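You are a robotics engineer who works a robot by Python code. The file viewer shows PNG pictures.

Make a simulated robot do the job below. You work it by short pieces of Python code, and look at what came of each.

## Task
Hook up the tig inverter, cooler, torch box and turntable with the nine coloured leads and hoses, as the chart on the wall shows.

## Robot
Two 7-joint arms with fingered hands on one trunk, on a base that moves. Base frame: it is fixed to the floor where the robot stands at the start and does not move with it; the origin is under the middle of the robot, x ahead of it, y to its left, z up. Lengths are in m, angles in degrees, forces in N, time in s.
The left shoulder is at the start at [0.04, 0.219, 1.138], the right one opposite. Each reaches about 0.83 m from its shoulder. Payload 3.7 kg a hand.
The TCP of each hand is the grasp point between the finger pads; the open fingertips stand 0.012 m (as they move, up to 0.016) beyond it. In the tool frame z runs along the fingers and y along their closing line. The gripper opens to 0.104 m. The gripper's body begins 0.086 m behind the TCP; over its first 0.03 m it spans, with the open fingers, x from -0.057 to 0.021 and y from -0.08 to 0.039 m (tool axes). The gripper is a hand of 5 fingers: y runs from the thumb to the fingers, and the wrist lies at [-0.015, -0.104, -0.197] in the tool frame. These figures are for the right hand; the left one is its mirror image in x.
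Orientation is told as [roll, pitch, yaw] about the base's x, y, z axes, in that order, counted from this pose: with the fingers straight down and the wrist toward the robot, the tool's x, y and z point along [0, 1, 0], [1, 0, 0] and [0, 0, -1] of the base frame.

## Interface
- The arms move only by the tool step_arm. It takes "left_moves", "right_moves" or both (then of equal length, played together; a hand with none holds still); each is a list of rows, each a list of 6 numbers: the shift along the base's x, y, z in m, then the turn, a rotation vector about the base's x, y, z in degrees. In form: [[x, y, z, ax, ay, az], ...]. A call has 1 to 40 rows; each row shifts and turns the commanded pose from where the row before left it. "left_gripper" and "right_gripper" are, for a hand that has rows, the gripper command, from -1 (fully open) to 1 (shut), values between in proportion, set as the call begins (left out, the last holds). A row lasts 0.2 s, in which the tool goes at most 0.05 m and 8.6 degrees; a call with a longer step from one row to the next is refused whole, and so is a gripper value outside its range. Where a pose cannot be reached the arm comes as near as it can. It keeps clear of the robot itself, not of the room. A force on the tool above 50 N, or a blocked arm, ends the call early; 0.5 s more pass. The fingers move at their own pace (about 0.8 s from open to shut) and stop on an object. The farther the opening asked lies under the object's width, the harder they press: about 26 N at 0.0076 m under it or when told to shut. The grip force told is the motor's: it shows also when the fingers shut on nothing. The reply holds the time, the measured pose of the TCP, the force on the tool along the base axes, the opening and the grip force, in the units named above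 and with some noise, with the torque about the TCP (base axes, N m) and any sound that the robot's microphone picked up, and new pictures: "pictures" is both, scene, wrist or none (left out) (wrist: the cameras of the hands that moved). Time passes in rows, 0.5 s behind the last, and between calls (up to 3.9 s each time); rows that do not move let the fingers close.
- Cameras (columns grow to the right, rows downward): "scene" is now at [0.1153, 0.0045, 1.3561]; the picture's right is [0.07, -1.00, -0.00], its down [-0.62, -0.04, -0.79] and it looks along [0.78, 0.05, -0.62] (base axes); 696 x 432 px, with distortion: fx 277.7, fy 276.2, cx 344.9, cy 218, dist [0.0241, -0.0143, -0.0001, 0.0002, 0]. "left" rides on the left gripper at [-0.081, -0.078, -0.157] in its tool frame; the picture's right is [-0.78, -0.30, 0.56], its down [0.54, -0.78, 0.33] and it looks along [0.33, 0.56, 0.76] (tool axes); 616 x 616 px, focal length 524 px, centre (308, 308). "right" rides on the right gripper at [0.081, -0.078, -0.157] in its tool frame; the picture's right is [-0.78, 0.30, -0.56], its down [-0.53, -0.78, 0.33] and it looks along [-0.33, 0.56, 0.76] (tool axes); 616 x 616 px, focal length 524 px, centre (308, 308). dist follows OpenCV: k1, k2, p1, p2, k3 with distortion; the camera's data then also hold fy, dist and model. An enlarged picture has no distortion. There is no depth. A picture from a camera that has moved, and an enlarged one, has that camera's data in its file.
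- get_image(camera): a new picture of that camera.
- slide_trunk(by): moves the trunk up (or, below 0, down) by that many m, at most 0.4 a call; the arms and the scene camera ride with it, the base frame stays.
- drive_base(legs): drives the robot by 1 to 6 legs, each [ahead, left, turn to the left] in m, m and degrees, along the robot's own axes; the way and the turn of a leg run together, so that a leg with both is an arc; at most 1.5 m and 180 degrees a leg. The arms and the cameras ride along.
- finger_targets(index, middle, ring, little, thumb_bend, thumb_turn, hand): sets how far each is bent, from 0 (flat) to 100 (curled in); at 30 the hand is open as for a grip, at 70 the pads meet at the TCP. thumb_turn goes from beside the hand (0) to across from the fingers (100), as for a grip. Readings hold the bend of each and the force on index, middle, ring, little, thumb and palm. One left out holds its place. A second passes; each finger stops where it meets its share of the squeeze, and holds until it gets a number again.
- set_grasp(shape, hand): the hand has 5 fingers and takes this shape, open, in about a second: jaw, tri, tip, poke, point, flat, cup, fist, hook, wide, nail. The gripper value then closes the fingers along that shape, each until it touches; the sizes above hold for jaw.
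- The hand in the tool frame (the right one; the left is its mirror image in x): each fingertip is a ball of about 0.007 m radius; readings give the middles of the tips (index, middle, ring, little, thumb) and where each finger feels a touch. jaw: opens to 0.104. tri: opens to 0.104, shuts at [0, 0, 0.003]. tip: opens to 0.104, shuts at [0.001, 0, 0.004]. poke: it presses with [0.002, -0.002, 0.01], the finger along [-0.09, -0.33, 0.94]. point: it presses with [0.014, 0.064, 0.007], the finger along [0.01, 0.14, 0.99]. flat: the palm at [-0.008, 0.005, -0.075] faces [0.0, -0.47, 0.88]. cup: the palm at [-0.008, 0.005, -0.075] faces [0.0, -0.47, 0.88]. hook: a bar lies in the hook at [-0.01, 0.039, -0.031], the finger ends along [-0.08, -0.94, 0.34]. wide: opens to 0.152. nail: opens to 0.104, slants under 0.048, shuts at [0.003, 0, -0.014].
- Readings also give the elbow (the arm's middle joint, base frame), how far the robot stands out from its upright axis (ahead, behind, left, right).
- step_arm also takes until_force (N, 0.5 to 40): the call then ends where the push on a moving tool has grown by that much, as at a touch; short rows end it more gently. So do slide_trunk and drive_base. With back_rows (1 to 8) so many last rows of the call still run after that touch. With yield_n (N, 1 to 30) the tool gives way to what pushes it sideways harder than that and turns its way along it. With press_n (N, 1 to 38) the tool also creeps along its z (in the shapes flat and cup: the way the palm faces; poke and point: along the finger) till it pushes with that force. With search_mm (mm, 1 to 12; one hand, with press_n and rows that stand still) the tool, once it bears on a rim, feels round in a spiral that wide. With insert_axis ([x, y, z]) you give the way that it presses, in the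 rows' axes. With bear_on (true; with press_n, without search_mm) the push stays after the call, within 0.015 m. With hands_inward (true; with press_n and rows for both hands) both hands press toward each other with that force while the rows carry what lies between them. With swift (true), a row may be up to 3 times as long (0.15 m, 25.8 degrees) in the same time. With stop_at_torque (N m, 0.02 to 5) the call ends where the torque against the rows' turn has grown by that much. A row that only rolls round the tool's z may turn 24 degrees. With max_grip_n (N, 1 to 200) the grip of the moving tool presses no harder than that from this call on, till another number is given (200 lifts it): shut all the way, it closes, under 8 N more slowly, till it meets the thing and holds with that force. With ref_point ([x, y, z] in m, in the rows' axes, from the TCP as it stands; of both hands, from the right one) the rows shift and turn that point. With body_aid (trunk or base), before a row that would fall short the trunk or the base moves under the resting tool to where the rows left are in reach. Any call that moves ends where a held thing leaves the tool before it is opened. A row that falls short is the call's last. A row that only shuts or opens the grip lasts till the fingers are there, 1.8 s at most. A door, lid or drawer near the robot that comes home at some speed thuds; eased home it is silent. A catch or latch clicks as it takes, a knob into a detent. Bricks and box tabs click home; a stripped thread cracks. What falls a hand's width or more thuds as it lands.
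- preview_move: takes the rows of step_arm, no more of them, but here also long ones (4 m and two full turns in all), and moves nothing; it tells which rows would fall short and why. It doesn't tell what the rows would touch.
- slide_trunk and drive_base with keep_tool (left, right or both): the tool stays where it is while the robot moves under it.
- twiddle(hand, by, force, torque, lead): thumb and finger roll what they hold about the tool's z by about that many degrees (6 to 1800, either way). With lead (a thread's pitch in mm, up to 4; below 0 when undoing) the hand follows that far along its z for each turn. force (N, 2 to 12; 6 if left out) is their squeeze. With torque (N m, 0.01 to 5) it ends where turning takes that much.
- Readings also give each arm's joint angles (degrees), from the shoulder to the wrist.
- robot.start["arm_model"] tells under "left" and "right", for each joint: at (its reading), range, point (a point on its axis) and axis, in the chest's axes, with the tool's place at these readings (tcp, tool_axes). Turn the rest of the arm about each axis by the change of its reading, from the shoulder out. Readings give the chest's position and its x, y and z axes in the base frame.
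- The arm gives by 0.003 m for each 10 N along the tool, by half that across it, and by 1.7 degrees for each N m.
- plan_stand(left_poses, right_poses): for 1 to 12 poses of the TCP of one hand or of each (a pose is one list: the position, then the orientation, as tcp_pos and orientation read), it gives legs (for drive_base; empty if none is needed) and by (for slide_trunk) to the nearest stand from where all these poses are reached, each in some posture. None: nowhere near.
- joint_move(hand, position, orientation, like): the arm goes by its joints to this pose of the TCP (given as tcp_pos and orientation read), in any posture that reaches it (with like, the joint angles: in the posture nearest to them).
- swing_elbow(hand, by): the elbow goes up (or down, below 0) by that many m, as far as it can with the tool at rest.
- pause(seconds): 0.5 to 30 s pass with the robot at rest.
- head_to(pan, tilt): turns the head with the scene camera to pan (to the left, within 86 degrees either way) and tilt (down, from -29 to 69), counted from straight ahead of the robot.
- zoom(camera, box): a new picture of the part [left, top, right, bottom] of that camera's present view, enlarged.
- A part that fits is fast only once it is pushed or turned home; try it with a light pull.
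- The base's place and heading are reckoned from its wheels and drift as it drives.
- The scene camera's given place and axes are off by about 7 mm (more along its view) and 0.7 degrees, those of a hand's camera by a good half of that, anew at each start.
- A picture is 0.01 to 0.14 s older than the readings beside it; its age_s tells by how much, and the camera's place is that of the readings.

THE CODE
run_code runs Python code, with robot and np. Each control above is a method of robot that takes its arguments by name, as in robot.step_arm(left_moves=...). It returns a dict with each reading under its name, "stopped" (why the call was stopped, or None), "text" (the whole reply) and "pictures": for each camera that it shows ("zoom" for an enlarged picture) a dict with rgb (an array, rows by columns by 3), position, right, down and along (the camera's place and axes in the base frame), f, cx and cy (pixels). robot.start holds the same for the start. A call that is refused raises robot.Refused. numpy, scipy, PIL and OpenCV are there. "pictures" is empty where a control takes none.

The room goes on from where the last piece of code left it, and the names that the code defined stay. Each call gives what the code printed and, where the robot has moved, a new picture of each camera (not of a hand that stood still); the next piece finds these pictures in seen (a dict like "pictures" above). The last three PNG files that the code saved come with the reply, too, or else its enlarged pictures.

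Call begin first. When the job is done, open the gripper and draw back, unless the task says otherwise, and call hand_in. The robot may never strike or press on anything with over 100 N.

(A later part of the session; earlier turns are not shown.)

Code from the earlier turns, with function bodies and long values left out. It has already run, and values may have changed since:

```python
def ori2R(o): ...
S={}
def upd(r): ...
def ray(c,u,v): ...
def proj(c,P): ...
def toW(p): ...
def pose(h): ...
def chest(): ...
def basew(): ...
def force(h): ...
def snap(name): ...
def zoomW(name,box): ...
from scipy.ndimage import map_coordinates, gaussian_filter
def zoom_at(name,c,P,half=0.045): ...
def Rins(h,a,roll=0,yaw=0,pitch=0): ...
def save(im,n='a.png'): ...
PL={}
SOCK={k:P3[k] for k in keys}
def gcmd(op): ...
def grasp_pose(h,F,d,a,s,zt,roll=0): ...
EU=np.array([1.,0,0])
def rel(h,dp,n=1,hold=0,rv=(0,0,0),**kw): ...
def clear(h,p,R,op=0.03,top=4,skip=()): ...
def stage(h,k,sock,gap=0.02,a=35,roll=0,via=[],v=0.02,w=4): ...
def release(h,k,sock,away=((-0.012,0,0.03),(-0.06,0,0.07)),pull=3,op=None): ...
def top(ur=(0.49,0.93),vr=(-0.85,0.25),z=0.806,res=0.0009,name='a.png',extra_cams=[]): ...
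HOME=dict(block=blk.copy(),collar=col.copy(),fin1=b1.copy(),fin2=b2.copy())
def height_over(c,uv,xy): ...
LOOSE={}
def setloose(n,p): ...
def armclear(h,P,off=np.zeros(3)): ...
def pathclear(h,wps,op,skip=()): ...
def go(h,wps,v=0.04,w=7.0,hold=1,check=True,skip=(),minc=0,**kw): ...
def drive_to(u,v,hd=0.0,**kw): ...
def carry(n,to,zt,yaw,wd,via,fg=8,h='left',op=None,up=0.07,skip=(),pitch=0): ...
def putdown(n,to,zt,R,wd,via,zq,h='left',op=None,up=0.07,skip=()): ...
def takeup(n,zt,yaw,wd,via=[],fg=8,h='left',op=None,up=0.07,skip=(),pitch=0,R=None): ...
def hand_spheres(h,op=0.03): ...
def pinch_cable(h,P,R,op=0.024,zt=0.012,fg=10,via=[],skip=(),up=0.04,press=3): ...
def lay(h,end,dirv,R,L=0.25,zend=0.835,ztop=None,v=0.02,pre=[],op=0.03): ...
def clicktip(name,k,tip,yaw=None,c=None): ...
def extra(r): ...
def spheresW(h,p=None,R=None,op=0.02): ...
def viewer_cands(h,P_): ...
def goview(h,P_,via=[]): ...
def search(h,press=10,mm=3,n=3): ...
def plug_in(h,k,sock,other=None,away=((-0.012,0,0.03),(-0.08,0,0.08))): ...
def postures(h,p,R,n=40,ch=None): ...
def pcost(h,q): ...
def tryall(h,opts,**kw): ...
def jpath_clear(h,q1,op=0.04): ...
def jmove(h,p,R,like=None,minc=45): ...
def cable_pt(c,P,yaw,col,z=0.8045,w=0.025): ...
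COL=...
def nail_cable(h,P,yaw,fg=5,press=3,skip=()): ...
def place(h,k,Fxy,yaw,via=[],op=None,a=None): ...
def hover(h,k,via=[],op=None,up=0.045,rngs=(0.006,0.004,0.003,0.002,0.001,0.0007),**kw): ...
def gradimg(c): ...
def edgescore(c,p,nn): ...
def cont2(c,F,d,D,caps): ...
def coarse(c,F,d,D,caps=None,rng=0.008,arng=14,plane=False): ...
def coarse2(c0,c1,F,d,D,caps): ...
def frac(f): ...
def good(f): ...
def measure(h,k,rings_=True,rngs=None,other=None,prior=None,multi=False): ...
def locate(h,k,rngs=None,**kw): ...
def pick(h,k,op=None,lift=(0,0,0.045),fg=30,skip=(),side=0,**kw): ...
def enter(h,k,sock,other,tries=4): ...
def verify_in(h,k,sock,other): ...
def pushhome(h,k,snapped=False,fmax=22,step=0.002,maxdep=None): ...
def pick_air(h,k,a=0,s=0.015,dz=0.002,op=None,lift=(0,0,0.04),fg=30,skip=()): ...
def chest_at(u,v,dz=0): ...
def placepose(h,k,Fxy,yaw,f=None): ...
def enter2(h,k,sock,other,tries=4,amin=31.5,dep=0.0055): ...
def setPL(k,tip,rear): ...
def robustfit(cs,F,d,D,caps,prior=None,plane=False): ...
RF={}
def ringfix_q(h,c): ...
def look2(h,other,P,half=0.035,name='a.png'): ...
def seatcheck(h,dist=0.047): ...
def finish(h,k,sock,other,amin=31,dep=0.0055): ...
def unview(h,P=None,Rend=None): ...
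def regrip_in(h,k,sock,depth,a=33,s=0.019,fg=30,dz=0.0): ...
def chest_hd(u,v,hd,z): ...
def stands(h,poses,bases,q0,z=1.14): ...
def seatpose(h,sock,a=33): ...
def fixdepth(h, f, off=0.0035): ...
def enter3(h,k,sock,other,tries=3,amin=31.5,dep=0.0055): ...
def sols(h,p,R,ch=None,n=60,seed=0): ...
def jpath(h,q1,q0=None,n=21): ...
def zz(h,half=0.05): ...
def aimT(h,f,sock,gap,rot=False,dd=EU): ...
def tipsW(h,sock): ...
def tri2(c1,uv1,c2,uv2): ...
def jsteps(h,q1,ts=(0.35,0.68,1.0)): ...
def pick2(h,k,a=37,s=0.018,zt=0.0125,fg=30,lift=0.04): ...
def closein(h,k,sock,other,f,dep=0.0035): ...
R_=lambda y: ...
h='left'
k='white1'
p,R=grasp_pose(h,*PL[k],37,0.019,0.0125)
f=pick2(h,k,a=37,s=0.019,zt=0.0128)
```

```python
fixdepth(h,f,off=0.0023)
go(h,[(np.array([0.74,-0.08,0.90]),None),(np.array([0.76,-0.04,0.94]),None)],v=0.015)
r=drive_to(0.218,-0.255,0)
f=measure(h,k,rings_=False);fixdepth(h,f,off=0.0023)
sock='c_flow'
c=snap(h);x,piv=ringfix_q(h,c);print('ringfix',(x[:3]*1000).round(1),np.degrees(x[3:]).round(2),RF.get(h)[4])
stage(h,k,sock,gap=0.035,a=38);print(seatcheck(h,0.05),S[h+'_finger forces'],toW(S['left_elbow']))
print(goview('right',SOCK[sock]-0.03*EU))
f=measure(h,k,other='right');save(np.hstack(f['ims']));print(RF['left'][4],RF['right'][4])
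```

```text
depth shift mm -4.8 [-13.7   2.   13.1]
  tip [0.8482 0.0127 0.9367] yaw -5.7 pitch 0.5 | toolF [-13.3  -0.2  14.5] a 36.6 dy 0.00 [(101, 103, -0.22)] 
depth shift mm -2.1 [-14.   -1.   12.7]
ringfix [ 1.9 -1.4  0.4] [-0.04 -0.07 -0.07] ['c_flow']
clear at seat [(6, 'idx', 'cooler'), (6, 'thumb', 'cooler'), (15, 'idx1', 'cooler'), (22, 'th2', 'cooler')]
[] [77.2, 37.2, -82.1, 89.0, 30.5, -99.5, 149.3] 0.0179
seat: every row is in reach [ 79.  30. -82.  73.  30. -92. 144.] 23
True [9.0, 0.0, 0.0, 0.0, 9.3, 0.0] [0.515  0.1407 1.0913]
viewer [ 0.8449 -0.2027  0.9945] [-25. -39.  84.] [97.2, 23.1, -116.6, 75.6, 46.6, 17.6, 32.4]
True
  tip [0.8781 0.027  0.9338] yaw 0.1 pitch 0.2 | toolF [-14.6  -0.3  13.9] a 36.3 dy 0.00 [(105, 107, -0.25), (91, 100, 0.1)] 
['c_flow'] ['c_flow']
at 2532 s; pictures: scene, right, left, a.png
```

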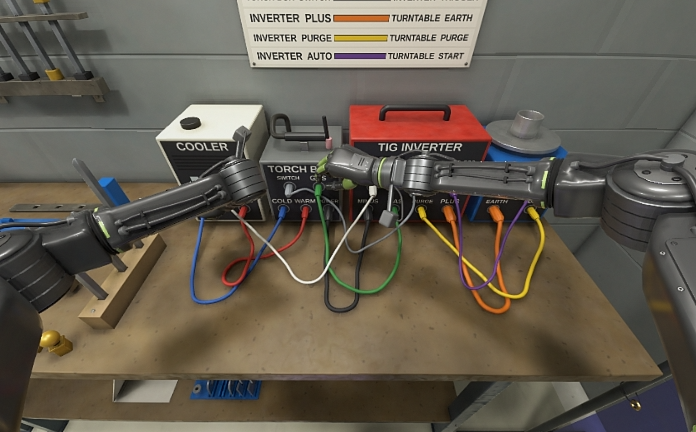

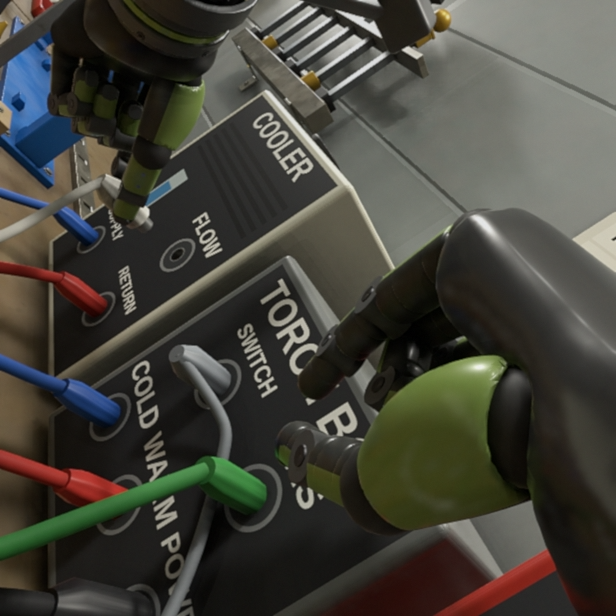

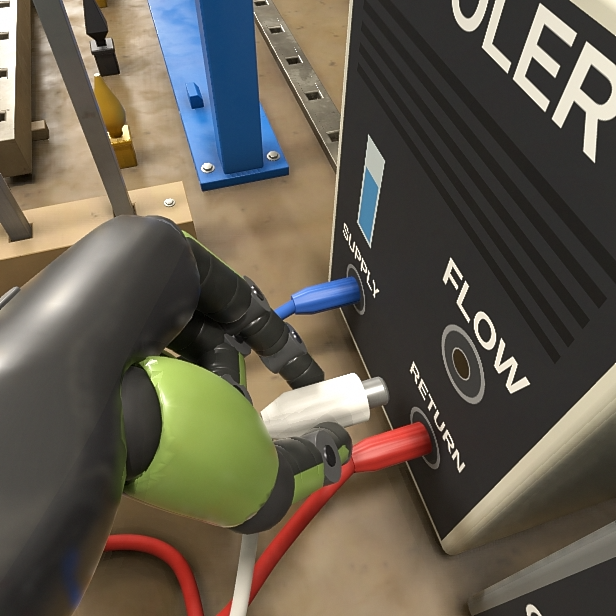

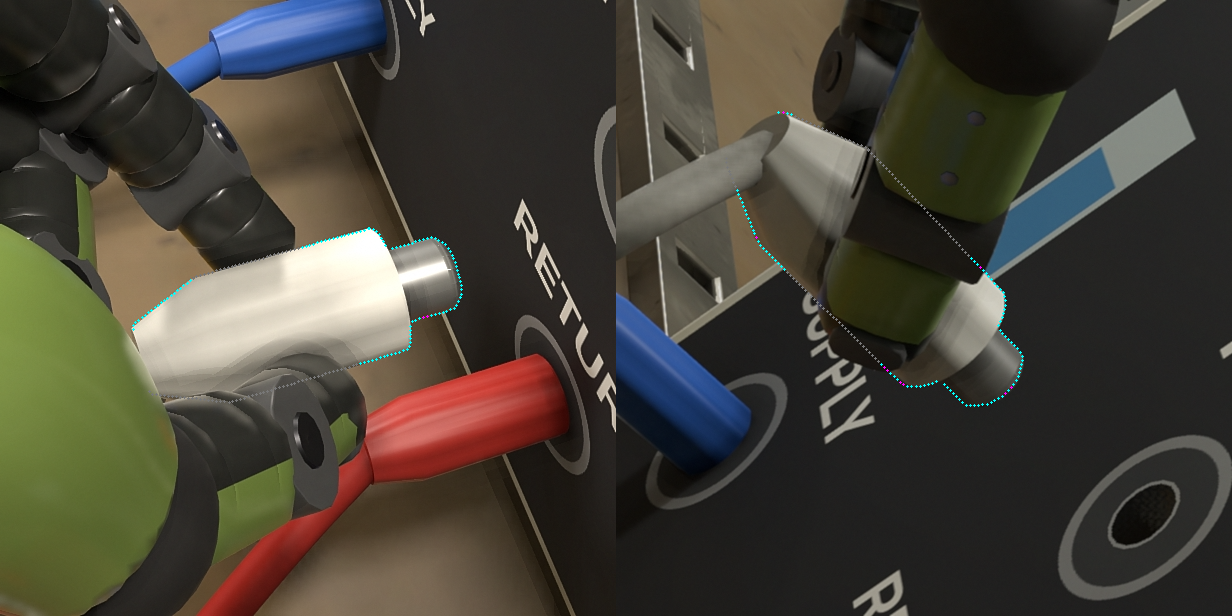

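```python
aimT(h,f,sock,0.015)
f=measure(h,k,other='right');print(((f['tip']-SOCK[sock])*1000).round(1))
f=closein(h,k,sock,'right',f,dep=0.0045)
```

```text
tip [0.8955 0.0266 0.9354] yaw -1.7 pitch -0.1 | toolF [-13.8  -2.4  13.9] a 36.6 dy -0.02 [(102, 107, -0.12), (81, 93, 0.07)] 
[-15.3  -1.4  -0. ]
  tip [0.9055 0.0299 0.9357] yaw 0.8 pitch 0.6 | toolF [-15.6   0.7  13.8] a 35.9 dy 0.02 [(95, 111, -0.12), (67, 83, 0.0)] 
[-5.3  1.9  0.3] [ 0.5 -0.2  0. ] [9.3, 0.0, 0.0, 0.0, 9.4, 0.0]
  tip [0.9071 0.0276 0.935 ] yaw 1.3 pitch 0.4 | toolF [-14.6   0.2  14. ] a 36.1 dy 0.03 [(92, 106, -0.09), (69, 82, -0.1)] 
[-3.7 -0.4 -0.5] [ 0.8 -0.6  0.4] [9.3, 0.0, 0.0, 0.0, 9.4, 0.1]
  tip [0.9072 0.0278 0.935 ] yaw 0.8 pitch 0.5 | toolF [-14.7   0.2  14.1] a 36.0 dy 0.02 [(101, 110, -0.12), (73, 87, 0.03)] 
[-3.6 -0.2 -0.4] [ 0.4 -0.  -0.3] [9.5, 0.1, 0.0, 0.0, 9.6, 0.1]
moved [7.1 0.5 1. ] [-2.4  0.8 -0.3] None [22.1, 0.0, 0.0, 0.0, 21.8, 0.0] [array([-25.6,  16.2,   1.5]), array([-26. , -11.1,   1.9])]
  tip [0.913  0.0289 0.9354] yaw -1.3 pitch -3.1 | toolF [-13.7   1.4  13.3] a 39.4 dy -0.02 [(89, 97, -0.08), (56, 83, 0.65)] BAD
[ 2.2  0.9 -0. ]
at 2541 s; pictures: scene, left, a.png
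```

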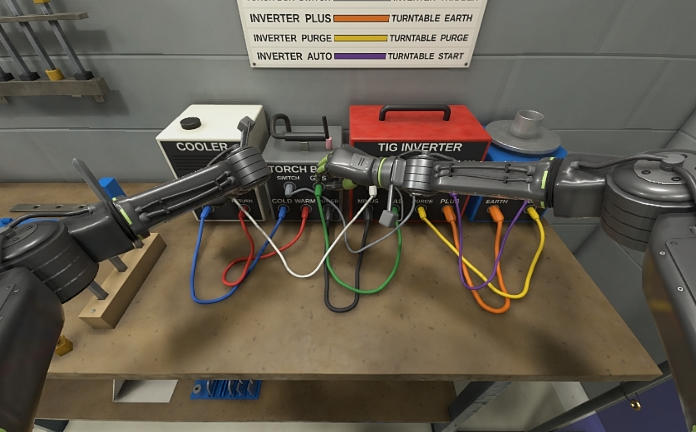

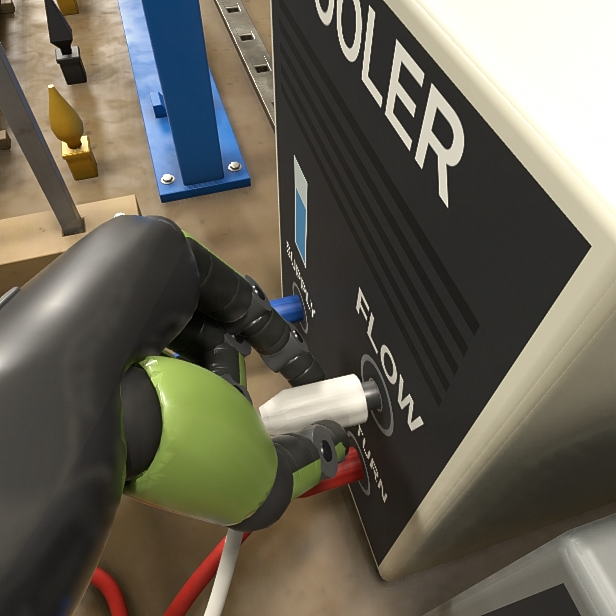

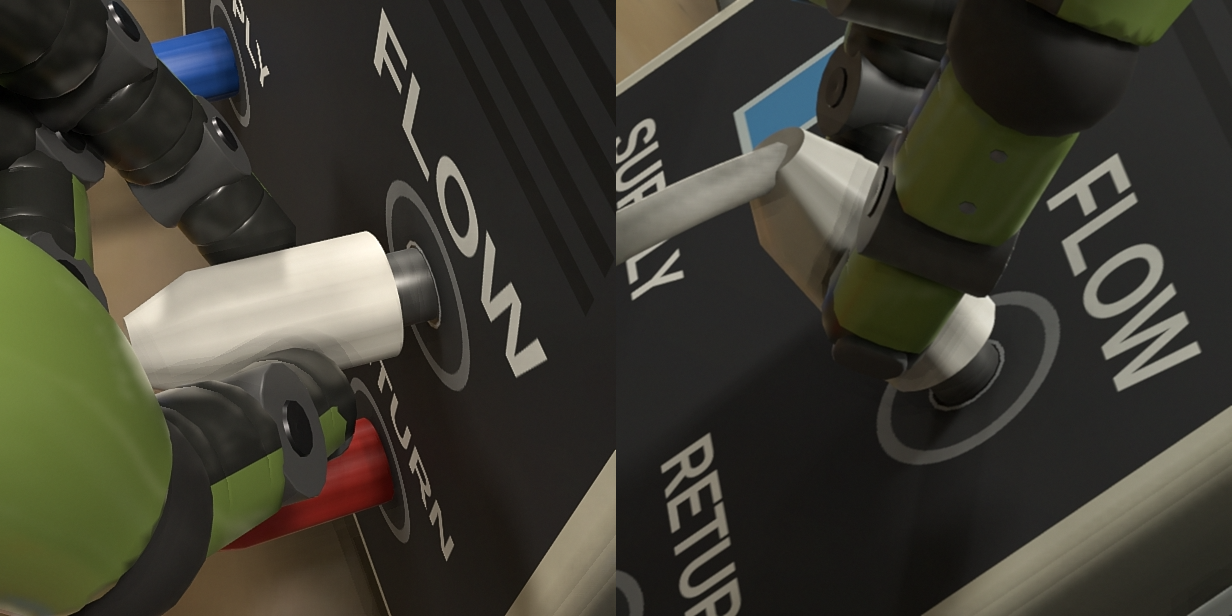

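```python
r=rel(h,[0.001,-0.001,-0.0003],3,2,rv=(0,0,5));print(force(h).round(1),tipsW(h,sock),S[h+'_joint angles'])
sn=pushhome(h,k,maxdep=0.0125,fmax=19);print(tipsW(h,sock))
look2(h,'right',SOCK[sock]-0.015*EU,name='a.png')
```

```text
[-3.1 -1.2 -0.8] [array([-27. ,  14.1,   1.4]), array([-24.3, -13.3,   2.1])] [78.5, 29.3, -81.6, 74.2, 29.8, -98.3, 148.0]
2.7:-6,-1,0 2.4:-7,-1,-0 4.0:-11,-1,1 8.2:-9,-0,0['heard: snap'] 7.8:-11,-0,-0 9.1:-14,-1,1 9.4:-18,-0,-0
snapped True 0.0155 [24.8, 0.0, 0.0, 0.0, 24.9, 0.0]
[array([-17.5,  14.8,   2. ]), array([-16.9, -11.6,   1.1])]
at 2548 s; pictures: scene, left, a.png
```

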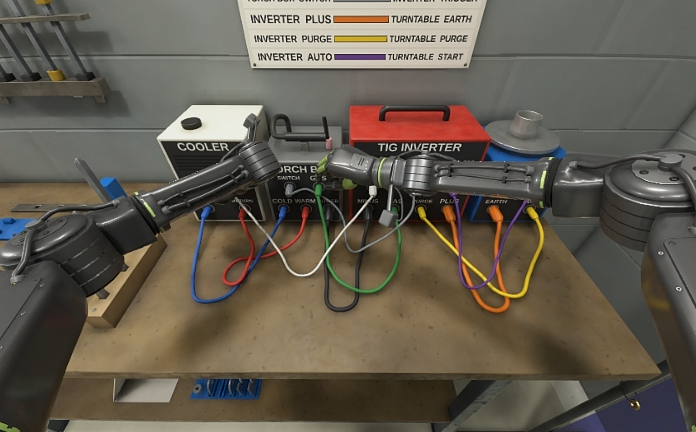

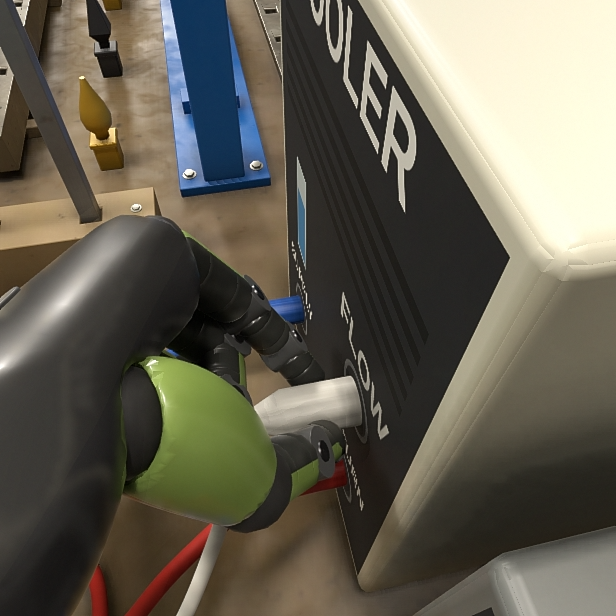

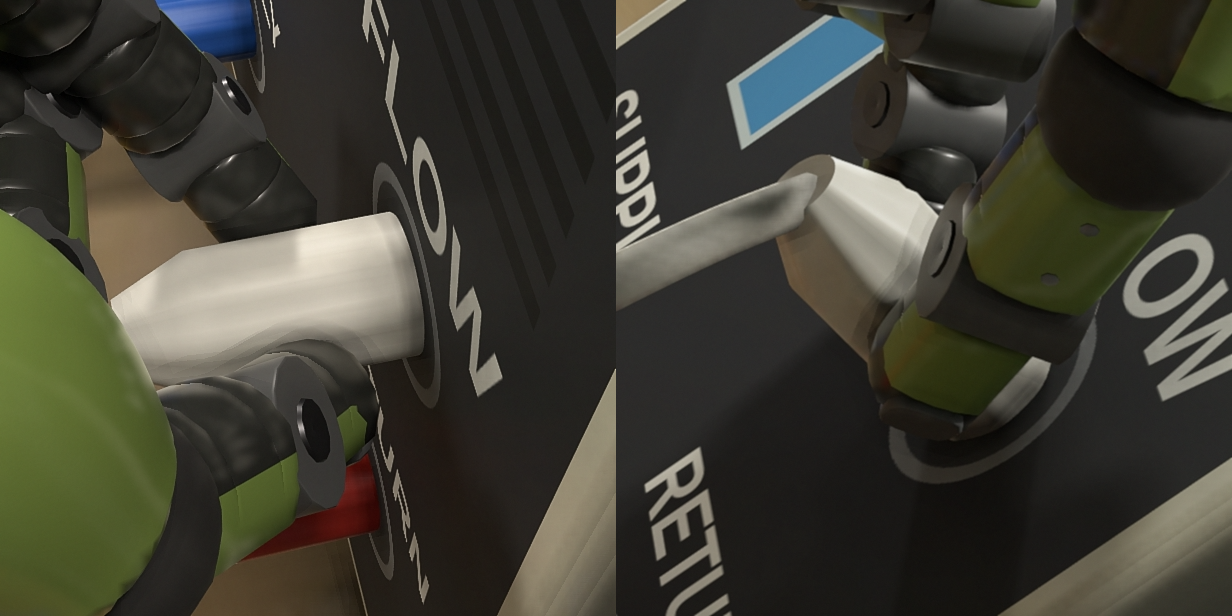

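```python
release(h,k,sock,away=((-0.012,0,0.03),(-0.05,0.0,0.07)))
go('left',[(np.array([0.78,0.01,1.08]),Rins('left',28,0,-15)),(np.array([0.66,0.02,1.16]),Rins('left',15,0,-45))])
print(S['left_joint angles'],toW(S['left_elbow']))
p,R=pose('right');go('right',[(p+[-0.08,-0.03,0.09],R)]);print(S['right_joint angles'])
tryall('right',[[(np.array([0.68,-0.45,1.10]),Rins('right',10,0,70))],[(np.array([0.72,-0.3,1.10]),Rins('right',10,0,110)),(np.array([0.68,-0.45,1.10]),Rins('right',10,0,70))]])
print(S['right_joint angles'],toW(S['right_elbow']))
im=top(ur=(0.60,0.93),vr=(-0.22,0.2),name=None,res=0.0004)
import cv2
im=np.ascontiguousarray(np.array(im))
for n,P in HOME.items():
    x,y=int((0.2-P[1])/0.0004),int((0.93-P[0])/0.0004);cv2.circle(im,(x,y),int(0.05/0.0004),(255,255,0),1);cv2.circle(im,(x,y),4,(255,255,0),-1);cv2.putText(im,n,(x+6,y),0,0.5,(255,255,0),1)
save(im,'a.png');print(HOME,LOOSE)
```

```text
pull -3.3:-7.4 -1.9:-5.5 -1.8:-2.6 -2.5:-0.7 -3.4:1.9 -3.8:3.0 -4.2:5.4
released [0.  0.  0.3] []
[117.4, 59.8, -79.3, 118.2, 78.3, -108.1, 100.9] [0.4109 0.23   1.2264]
[111.4, 37.4, -114.9, 101.2, 48.4, 6.0, 35.4]
[113.2, 54.2, -87.4, 120.2, 75.8, -90.2, 88.1] [ 0.4405 -0.7195  1.2276]
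{'block': array([ 0.6863, -0.0218,  0.816 ]), 'collar': array([0.7757, 0.0464, 0.8241]), 'fin1': array([0.8434, 0.0287, 0.8482]), 'fin2': array([ 0.7524, -0.0748,  0.8479])} {'block': array([0.555, 0.45 , 0.816]), 'collar': array([0.555 , 0.402 , 0.8241]), 'fin1': array([0.553 , 0.295 , 0.8482]), 'fin2': array([0.555 , 0.352 , 0.8479])}
at 2568 s; pictures: scene, right, left, a.png
```

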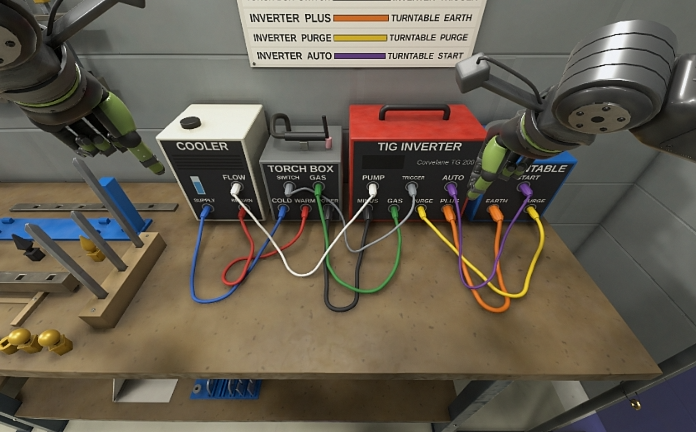

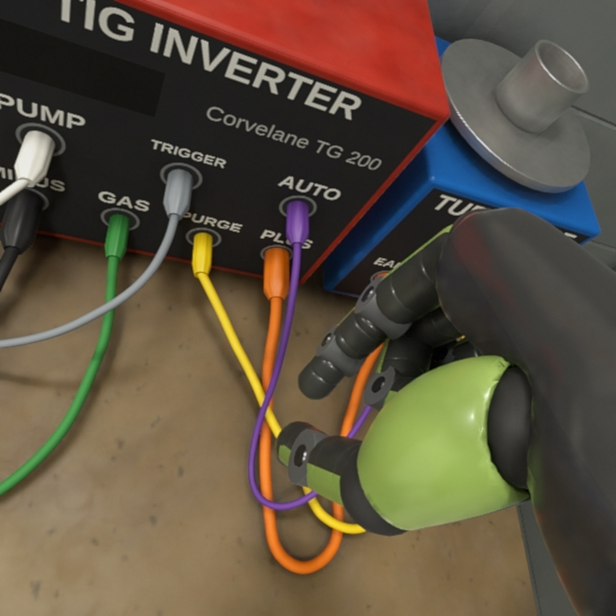

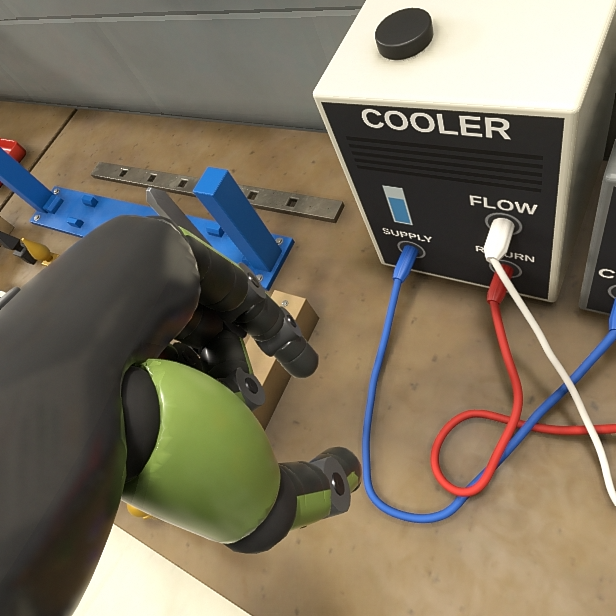

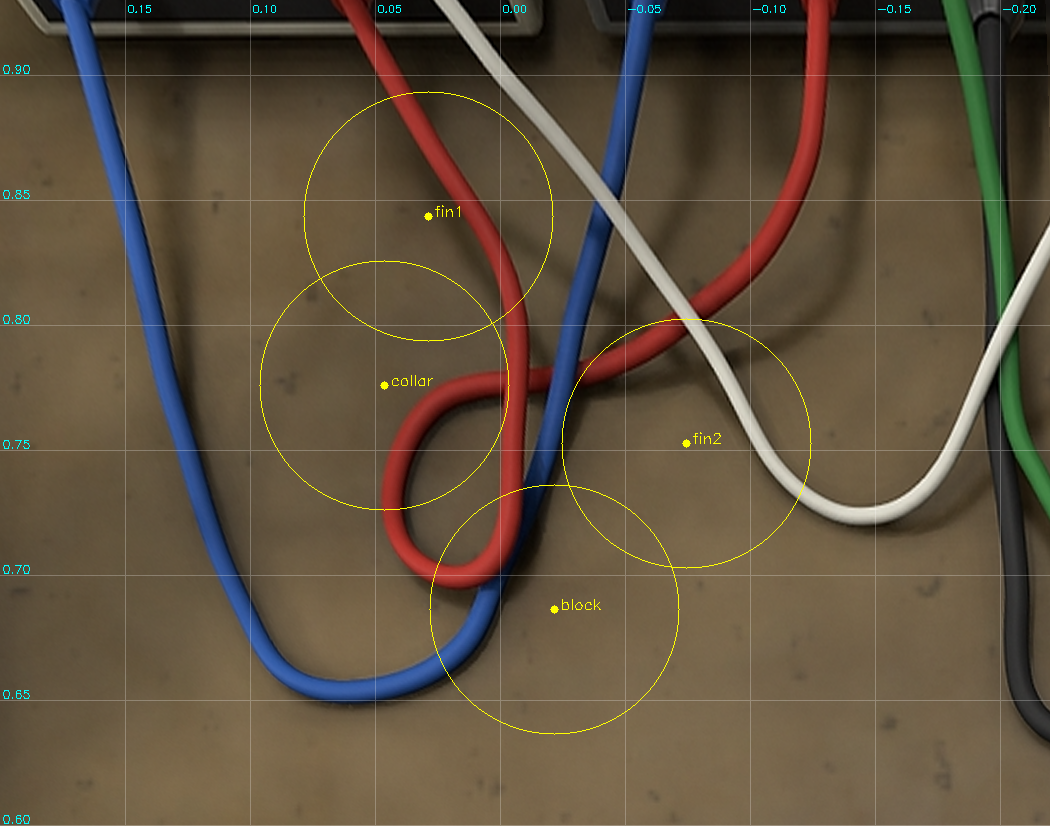

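```python
cs_=snap('scene');cl=snap('left')
zl=zoomW('left',[330,230,616,540]);zs=zoom_at('scene',cs_,np.array([0.79,0.0,0.83]),0.19)
def pix2W(x,y): return np.array([0.93-y*0.0004,0.2-x*0.0004,0.806])
TR={'red':[(345,0),(385,70),(425,140),(465,200),(500,260),(517,320),(515,380),(512,450),(510,520),(490,565),(455,577),(410,555),(392,500),(402,440),(440,395),(490,382),(600,368),(660,340),(720,295),(780,235),(812,150),(818,60)],
'blue':[(75,0),(100,90),(125,200),(160,360),(200,500),(250,620),(290,675),(350,692),(420,675),(470,635),(492,590),(540,470),(570,350),(597,240),(615,150),(632,50)],
'white':[(450,5),(500,70),(560,140),(620,215),(670,290),(715,355),(750,425),(790,480),(850,515),(910,500),(950,450)]}
from scipy.ndimage import distance_transform_edt
HOSE={}
for col,pts in TR.items():
    out=[]
    for c2 in (cl,):
        m=COL[col](c2['rgb'].reshape(-1,3).astype(float)).reshape(c2['rgb'].shape[:2]);dt=distance_transform_edt(m)-distance_transform_edt(~m)
        for x,y in pts:
            A=pix2W(x,y);o=cs_['position'];zs_=np.arange(0.803,0.94,0.001);X=o+(A-o)*((zs_-o[2])/(A[2]-o[2]))[:,None]
            uv=proj(c2,X);ok=(uv>=0).all(1)&(uv<615).all(1);sc=np.where(ok,map_coordinates(dt,[uv[:,1],uv[:,0]],order=1,mode='nearest'),-99)
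            pk=[i for i in range(len(sc)) if sc[i]>1 and sc[i]>=sc[max(0,i-3):i+4].max()]
            out.append((x,y,[X[i].round(3).tolist() for i in pk][:3]))
    print(col);[print('  ',o_) for o_ in out];HOSE[col]=out
save(np.hstack([cv2.resize(zl['rgb'],(616,616)),cv2.resize(zs['rgb'],(990,616))]))
```

```text
red
   (345, 0, [[0.881, 0.037, 0.851], [0.871, 0.032, 0.86], [0.854, 0.022, 0.876]])
   (385, 70, [[0.905, 0.048, 0.803], [0.895, 0.042, 0.813], [0.874, 0.032, 0.833]])
   (425, 140, [[0.876, 0.031, 0.804], [0.869, 0.027, 0.811], [0.861, 0.023, 0.819]])
   (465, 200, [[0.851, 0.014, 0.805], [0.844, 0.011, 0.812], [0.84, 0.009, 0.817]])
   (500, 260, [[0.828, 0.001, 0.804], [0.823, -0.001, 0.809], [0.819, -0.004, 0.814]])
   (517, 320, [[0.781, -0.018, 0.831], [0.768, -0.024, 0.846]])
   (515, 380, [[0.778, -0.006, 0.806], [0.758, -0.017, 0.83]])
   (512, 450, [[0.736, -0.013, 0.824]])
   (510, 520, [[0.713, -0.009, 0.818]])
   (490, 565, [[0.7, 0.001, 0.812]])
   (455, 577, [[0.697, 0.016, 0.81]])
   (410, 555, [[0.708, 0.036, 0.806]])
   (392, 500, [[0.73, 0.043, 0.806], [0.692, 0.016, 0.858]])
   (402, 440, [[0.752, 0.038, 0.808], [0.688, -0.006, 0.892]])
   (440, 395, [[0.771, 0.024, 0.807], [0.705, -0.018, 0.89]])
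   (490, 382, [[0.777, 0.004, 0.806], [0.741, -0.017, 0.851]])
   (600, 368, [[0.78, -0.041, 0.809]])
   (660, 340, [[0.786, -0.067, 0.815]])
   (720, 295, [[0.795, -0.094, 0.825]])
   (780, 235, [])
   (812, 150, [])
   (818, 60, [])
blue
   (75, 0, [[0.878, 0.134, 0.854]])
   (100, 90, [[0.859, 0.135, 0.84]])
   (125, 200, [[0.825, 0.131, 0.832]])
   (160, 360, [[0.775, 0.127, 0.819]])
   (200, 500, [[0.729, 0.119, 0.808], [0.651, 0.048, 0.914]])
   (250, 620, [[0.684, 0.102, 0.803], [0.676, 0.094, 0.816], [0.667, 0.085, 0.829]])
   (290, 675, [[0.661, 0.085, 0.805]])
   (350, 692, [[0.655, 0.062, 0.803]])
   (420, 675, [[0.661, 0.033, 0.804]])
   (470, 635, [[0.677, 0.012, 0.805]])
   (492, 590, [[0.693, 0.003, 0.807]])
   (540, 470, [[0.74, -0.017, 0.809]])
   (570, 350, [[0.782, -0.032, 0.816]])
   (597, 240, [[0.812, -0.048, 0.83]])
   (615, 150, [[0.835, -0.059, 0.842]])
   (632, 50, [[0.857, -0.071, 0.856]])
white
   (450, 5, [[0.836, -0.022, 0.891]])
   (500, 70, [[0.826, -0.033, 0.879], [0.822, -0.035, 0.883]])
   (560, 140, [[0.813, -0.049, 0.868]])
   (620, 215, [[0.812, -0.06, 0.84], [0.798, -0.066, 0.855], [0.788, -0.07, 0.866]])
   (670, 290, [[0.817, -0.067, 0.803], [0.804, -0.072, 0.817], [0.799, -0.074, 0.823]])
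   (715, 355, [[0.786, -0.087, 0.808], [0.781, -0.089, 0.815], [0.775, -0.091, 0.822]])
   (750, 425, [[0.757, -0.101, 0.81], [0.753, -0.102, 0.815], [0.738, -0.108, 0.834]])
   (790, 480, [])
   (850, 515, [])
   (910, 500, [])
   (950, 450, [])
at 2568 s; pictures: a.png
```

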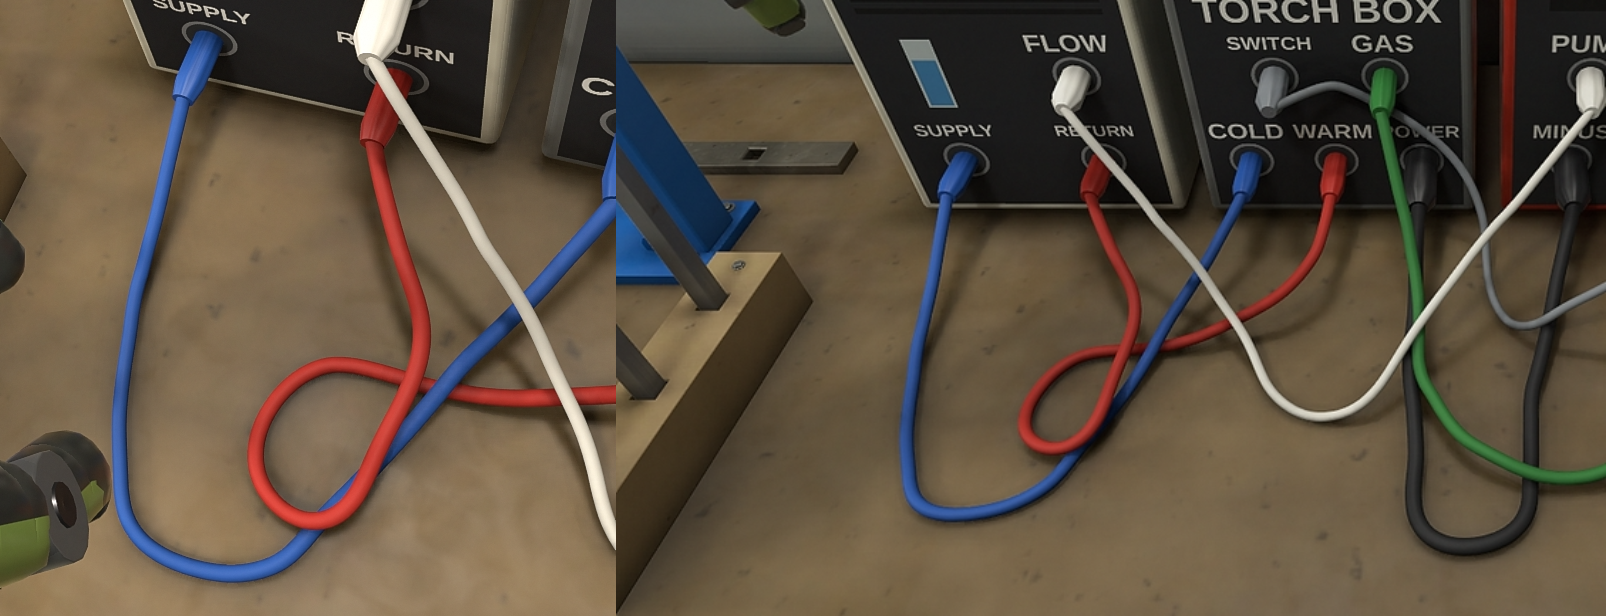

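```python
TGT={'collar':(0.771,0.069),'fin1':(0.824,0.056),'block':(0.678,-0.040),'fin2':(0.736,-0.058)}
for n in TGT:print(n,np.linalg.norm(np.array(TGT[n])-HOME[n][:2]).round(3))
r=upd(robot.slide_trunk(by=0.08))
r=drive_to(0.155,-0.14,0);print(basew(),chest()[0],pose('left')[0],S['left_joint angles'])
r=upd(robot.set_grasp(shape='tri',hand='left'))
go('left',[(np.array([0.555,0.08,1.10]),ori2R([0,0,0]))]);print(S['left_joint angles'],S['left_fingertips'])
```

```text
collar 0.023
fin1 0.034
block 0.02
fin2 0.023
(np.float64(0.15069515405816247), np.float64(-0.13974418611915052), np.float64(-0.13256178293135434)) [ 0.153  -0.1398  1.223 ] [0.5933 0.1341 1.2411] [117.9, 59.8, -80.0, 118.2, 78.4, -107.8, 101.1]
[102.4, 66.9, -85.6, 136.1, 70.2, -84.2, 69.8] [[-0.0091, 0.0595, 0.0026], [0.009, 0.0589, 0.0039], [0.0249, -0.007, -0.0556], [0.0359, -0.0085, -0.0627], [0.0003, -0.0606, 0.0023]]
at 2575 s; pictures: scene, right, left
```

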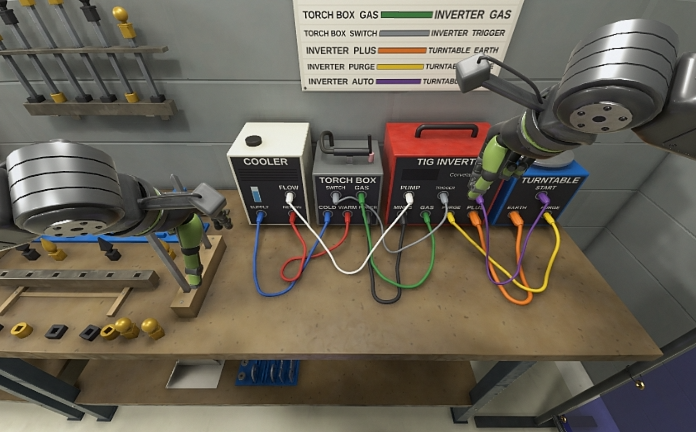

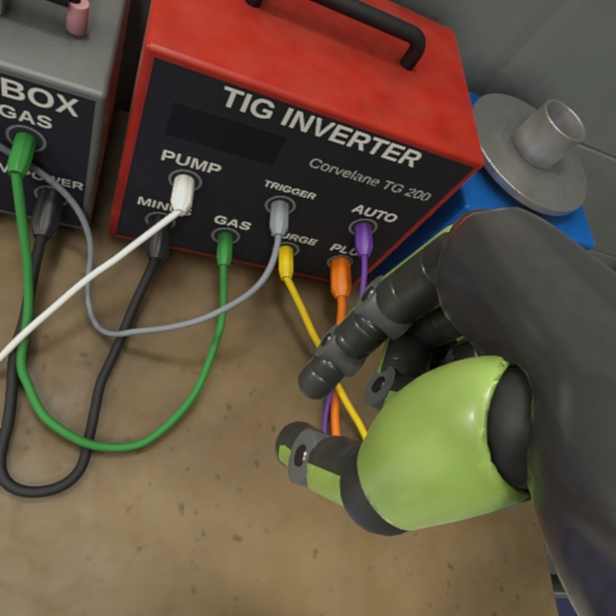

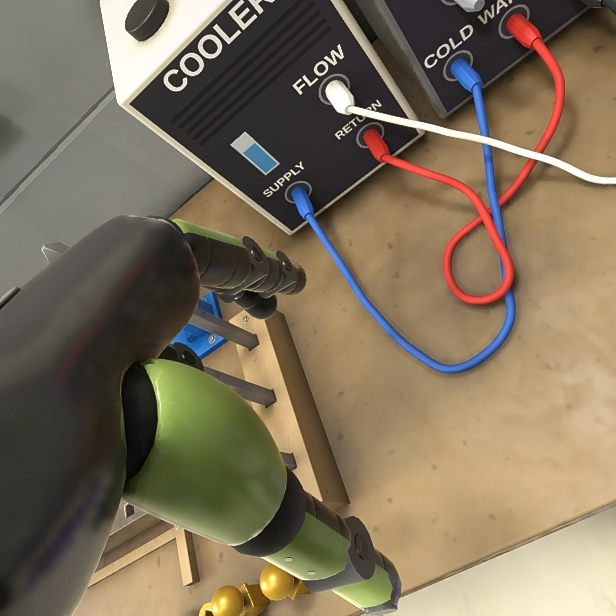

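```python
go('left',[(np.array([0.555,0.03,1.02]),ori2R([0,0,0]))],left_gripper=gcmd(0.046))
cs_=snap('scene')
def mark(z,pts):
    im=np.ascontiguousarray(z['rgb'].copy())
    for P in pts:
        uv=proj(z,np.array([P]))[0];cv2.drawMarker(im,(int(round(uv[0])),int(round(uv[1]))),(0,255,255),cv2.MARKER_CROSS,14,1)
    return im
z1=zoom_at('scene',cs_,np.array([0.555,0.375,0.83]),0.10)
circ=lambda s:[SOCK[s]+0.0165*np.array([0,np.cos(t),np.sin(t)]) for t in np.arange(4)*np.pi/2]
z2=zoom_at('scene',cs_,np.array([0.91,-0.37,0.90]),0.10)
save(np.vstack([mark(z1,list(LOOSE.values())),mark(z2,circ('i_pump')+circ('i_trigger')+circ('i_gas'))]))
```

```text
at 2576 s; pictures: scene, left, a.png
```

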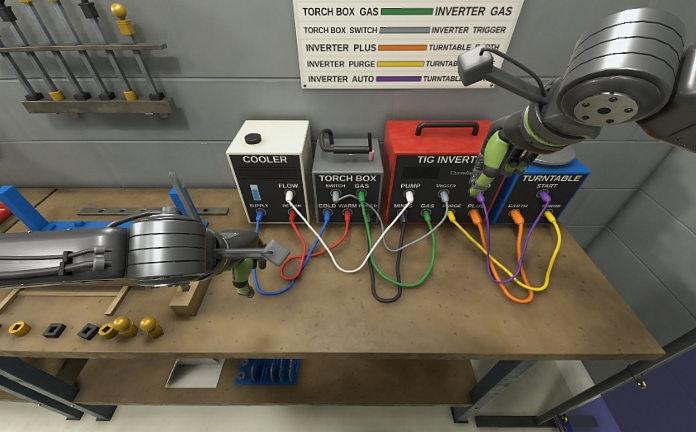

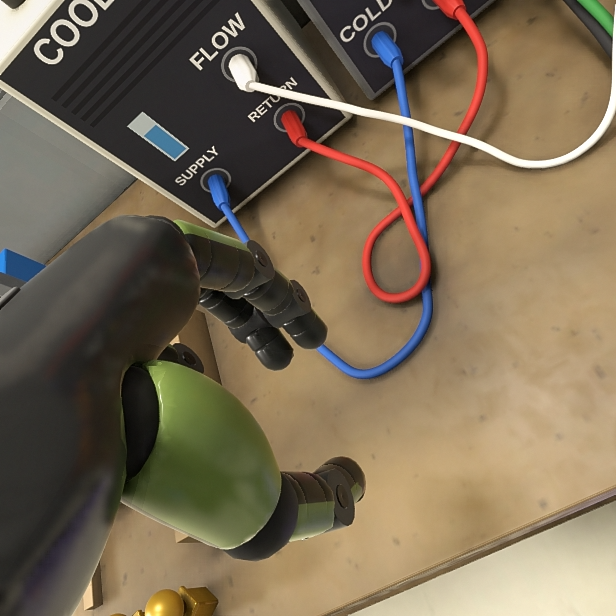

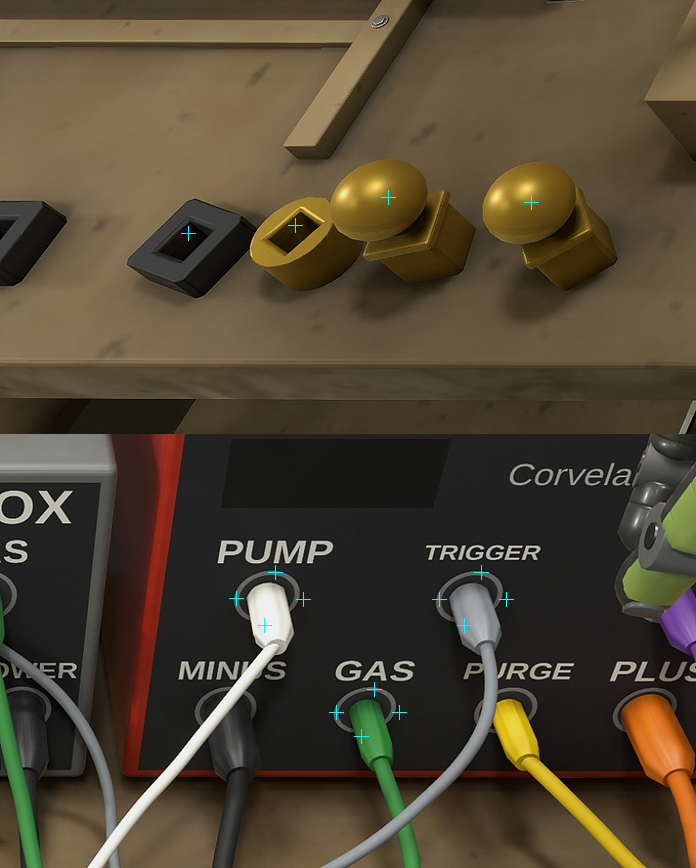

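```python
for n,uv in(('block',(181,242)),('collar',(290,229)),('fin2',(379,199)),('fin1',(529,202))):
    o,d=ray(z1,*uv);z_=LOOSE[n][2];P=o+d*(z_-o[2])/d[2];print(n,P.round(4),((P-LOOSE[n])*1000).round(1));setloose(n,(P*0.7+LOOSE[n]*0.3))
go('left',[(np.array([0.555,0.12,0.93]),ori2R([0,0,0]))])
Rc,zq=takeup('collar',0.814,0,0.028,via=[(0.555,0.12)],up=0.10)
print(S['left_joint angles'],toW(S['left_elbow']))
```

```text
block [0.5514 0.4504 0.816 ] [-3.6  0.4  0. ]
collar [0.5532 0.4029 0.8241] [-1.8  0.9  0. ]
fin2 [0.554  0.3548 0.8479] [-1.   2.8  0. ]
fin1 [0.5531 0.2957 0.8482] [0.1 0.7 0. ]
at [-0.2  0.4  0.7] [-0.7  0.1  0.5] [0.1, 0.0, 0.1, 0.0, 0.0, 0.0]
shut 0.0244 [1.9, 2.3, 0.1, 0.0, 4.5, 0.0] []
lifted 0.0225 [3.4, 3.8, 0.1, 0.1, 7.0, 0.0]
[72.4, 96.6, -94.3, 96.4, 89.8, -31.1, -0.3] [0.1748 0.395  1.2292]
at 2591 s; pictures: scene, left
```

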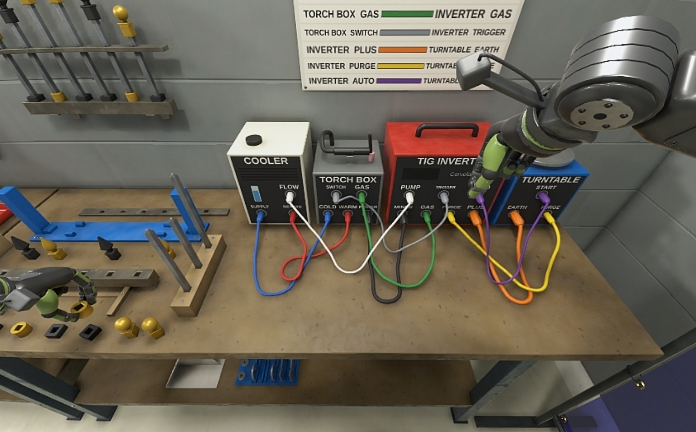

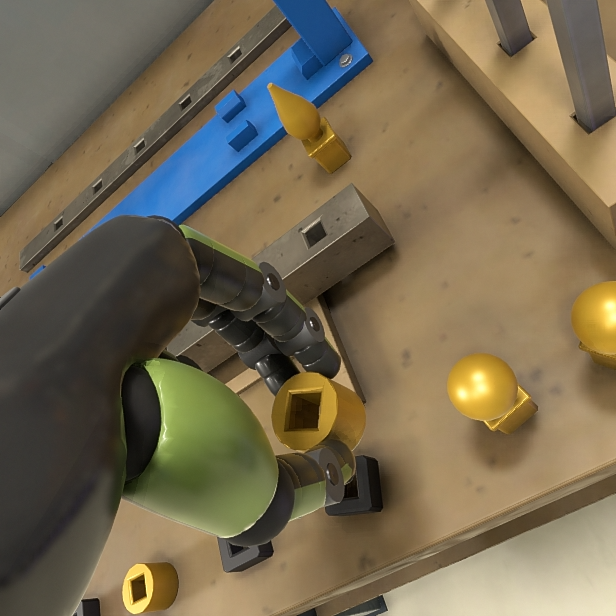

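```python
putdown('collar',TGT['collar'],0.814,Rc,0.028,[(0.555,0.10)],zq,up=0.10)
print(S['left_joint angles'],toW(S['left_elbow']),force('left').round(1))
```

```text
down [-0.1 -2.6 -0.2] [-0.3 -0.9  0.6] True
[79.1, 40.7, -92.9, 83.5, 51.9, -54.7, 56.5] [0.4394 0.2697 1.1761] [ 0.  -0.2  0.1]
at 2607 s; pictures: scene, left
```

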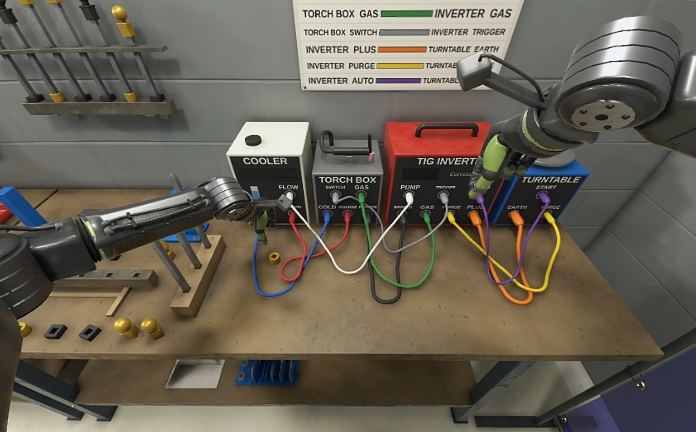

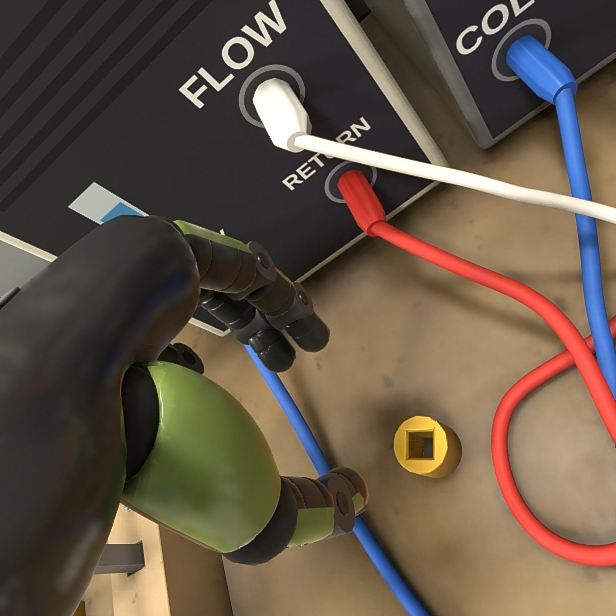

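```python
Rf=ori2R([0,0,20]);pt=np.array([*TGT['fin1'],0.851])
for dz in(0,0.02,0.045,0.07):print(dz,clear('left',pt+[0,0,dz],Rf,0.043,3))
stands('left',[(np.array([0.553,0.296,0.851]),Rf),(np.array([0.555,0.10,0.92]),Rf),(pt,Rf),(pt+[0,0,0.06],Rf)],[basew()[:2]],S['left_joint angles'],z=1.223)
Rf,zq=takeup('fin1',0.847,20,0.029,via=[(0.70,0.07),(0.555,0.10)],up=0.075)
```

```text
0 [(8, 'kn1', 'c_flow'), (17, 'idx', 'c_return'), (18, 'idx1', 'c_return')]
0.02 [(8, 'kn1', 'c_flow'), (15, 'idx', 'c_return'), (23, 'idx2', 'cooler')]
0.045 [(16, 'idx2', 'c_flow'), (23, 'idx2', 'cooler'), (23, 'kn1', 'c_flow')]
0.07 [(17, 'idx1', 'c_flow'), (18, 'idx', 'c_flow'), (23, 'idx2', 'c_flow')]
(np.float64(0.15082077187911574), np.float64(-0.13999760309383644)) [65, 86, -99, 114, 29, -44, 81] e0.000 m30 (138, 'link3', 'pickets') | [71, 62, -93, 133, 32, -85, 97] e0.000 m11 (187, 'link3', 'pickets') | [72, 22, -91, 56, 44, -57, 70] e0.000 m45 (93, 'link3', 'pickets') | [77, 25, -89, 62, 47, -64, 69] e0.000 m48 (89, 'link3', 'pickets')
at [-0.4 -1.3  1. ] [ 0.   0.4 -0.4] [0.0, 0.0, 0.0, 0.1, 0.0, 0.0]
shut 0.025 [2.4, 3.0, 0.0, 0.0, 4.9, 0.1] []
lifted 0.0235 [3.0, 3.8, 0.0, 0.0, 6.4, 0.1]
at 2620 s; pictures: scene, left
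```

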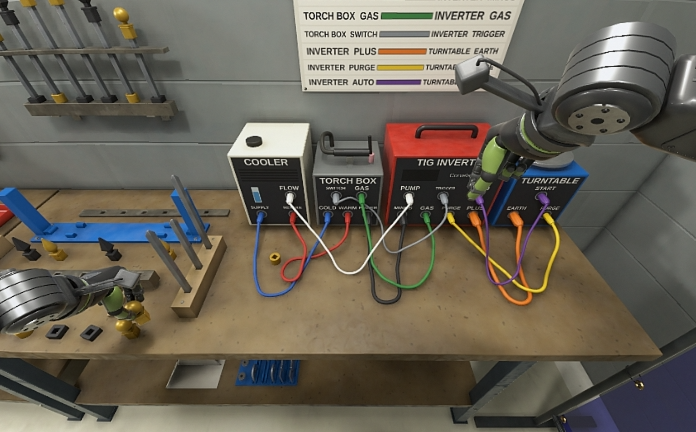

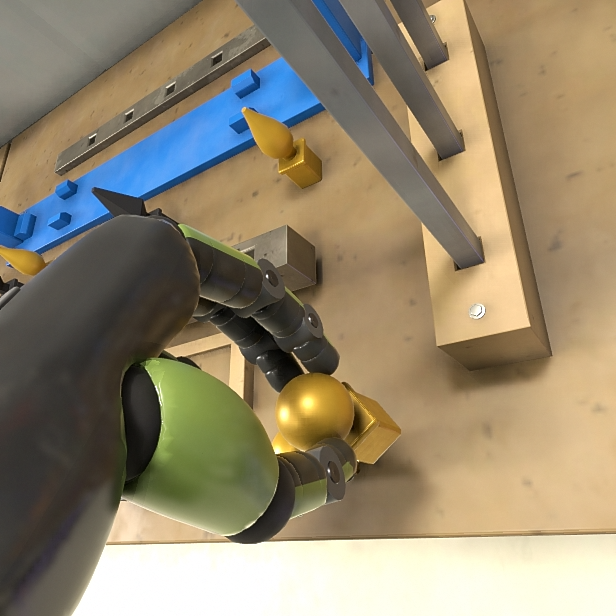

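```python
putdown('fin1',TGT['fin1'],0.847,Rf,0.029,[(0.555,0.10),(0.72,0.065)],zq,up=0.075,op=0.042)
print(S['left_joint angles'],force('left').round(1))
go('left',[(pose('left')[0]+[-0.08,0.0,0.02],None)],v=0.02)
```

```text
down [1.3 0.4 0.2] [-0.6 -0.6  2.7] True
[75.5, 26.6, -82.9, 65.6, 44.4, -67.6, 67.1] [-0.4 -0.4  0.8]
at 2636 s; pictures: scene, left
```

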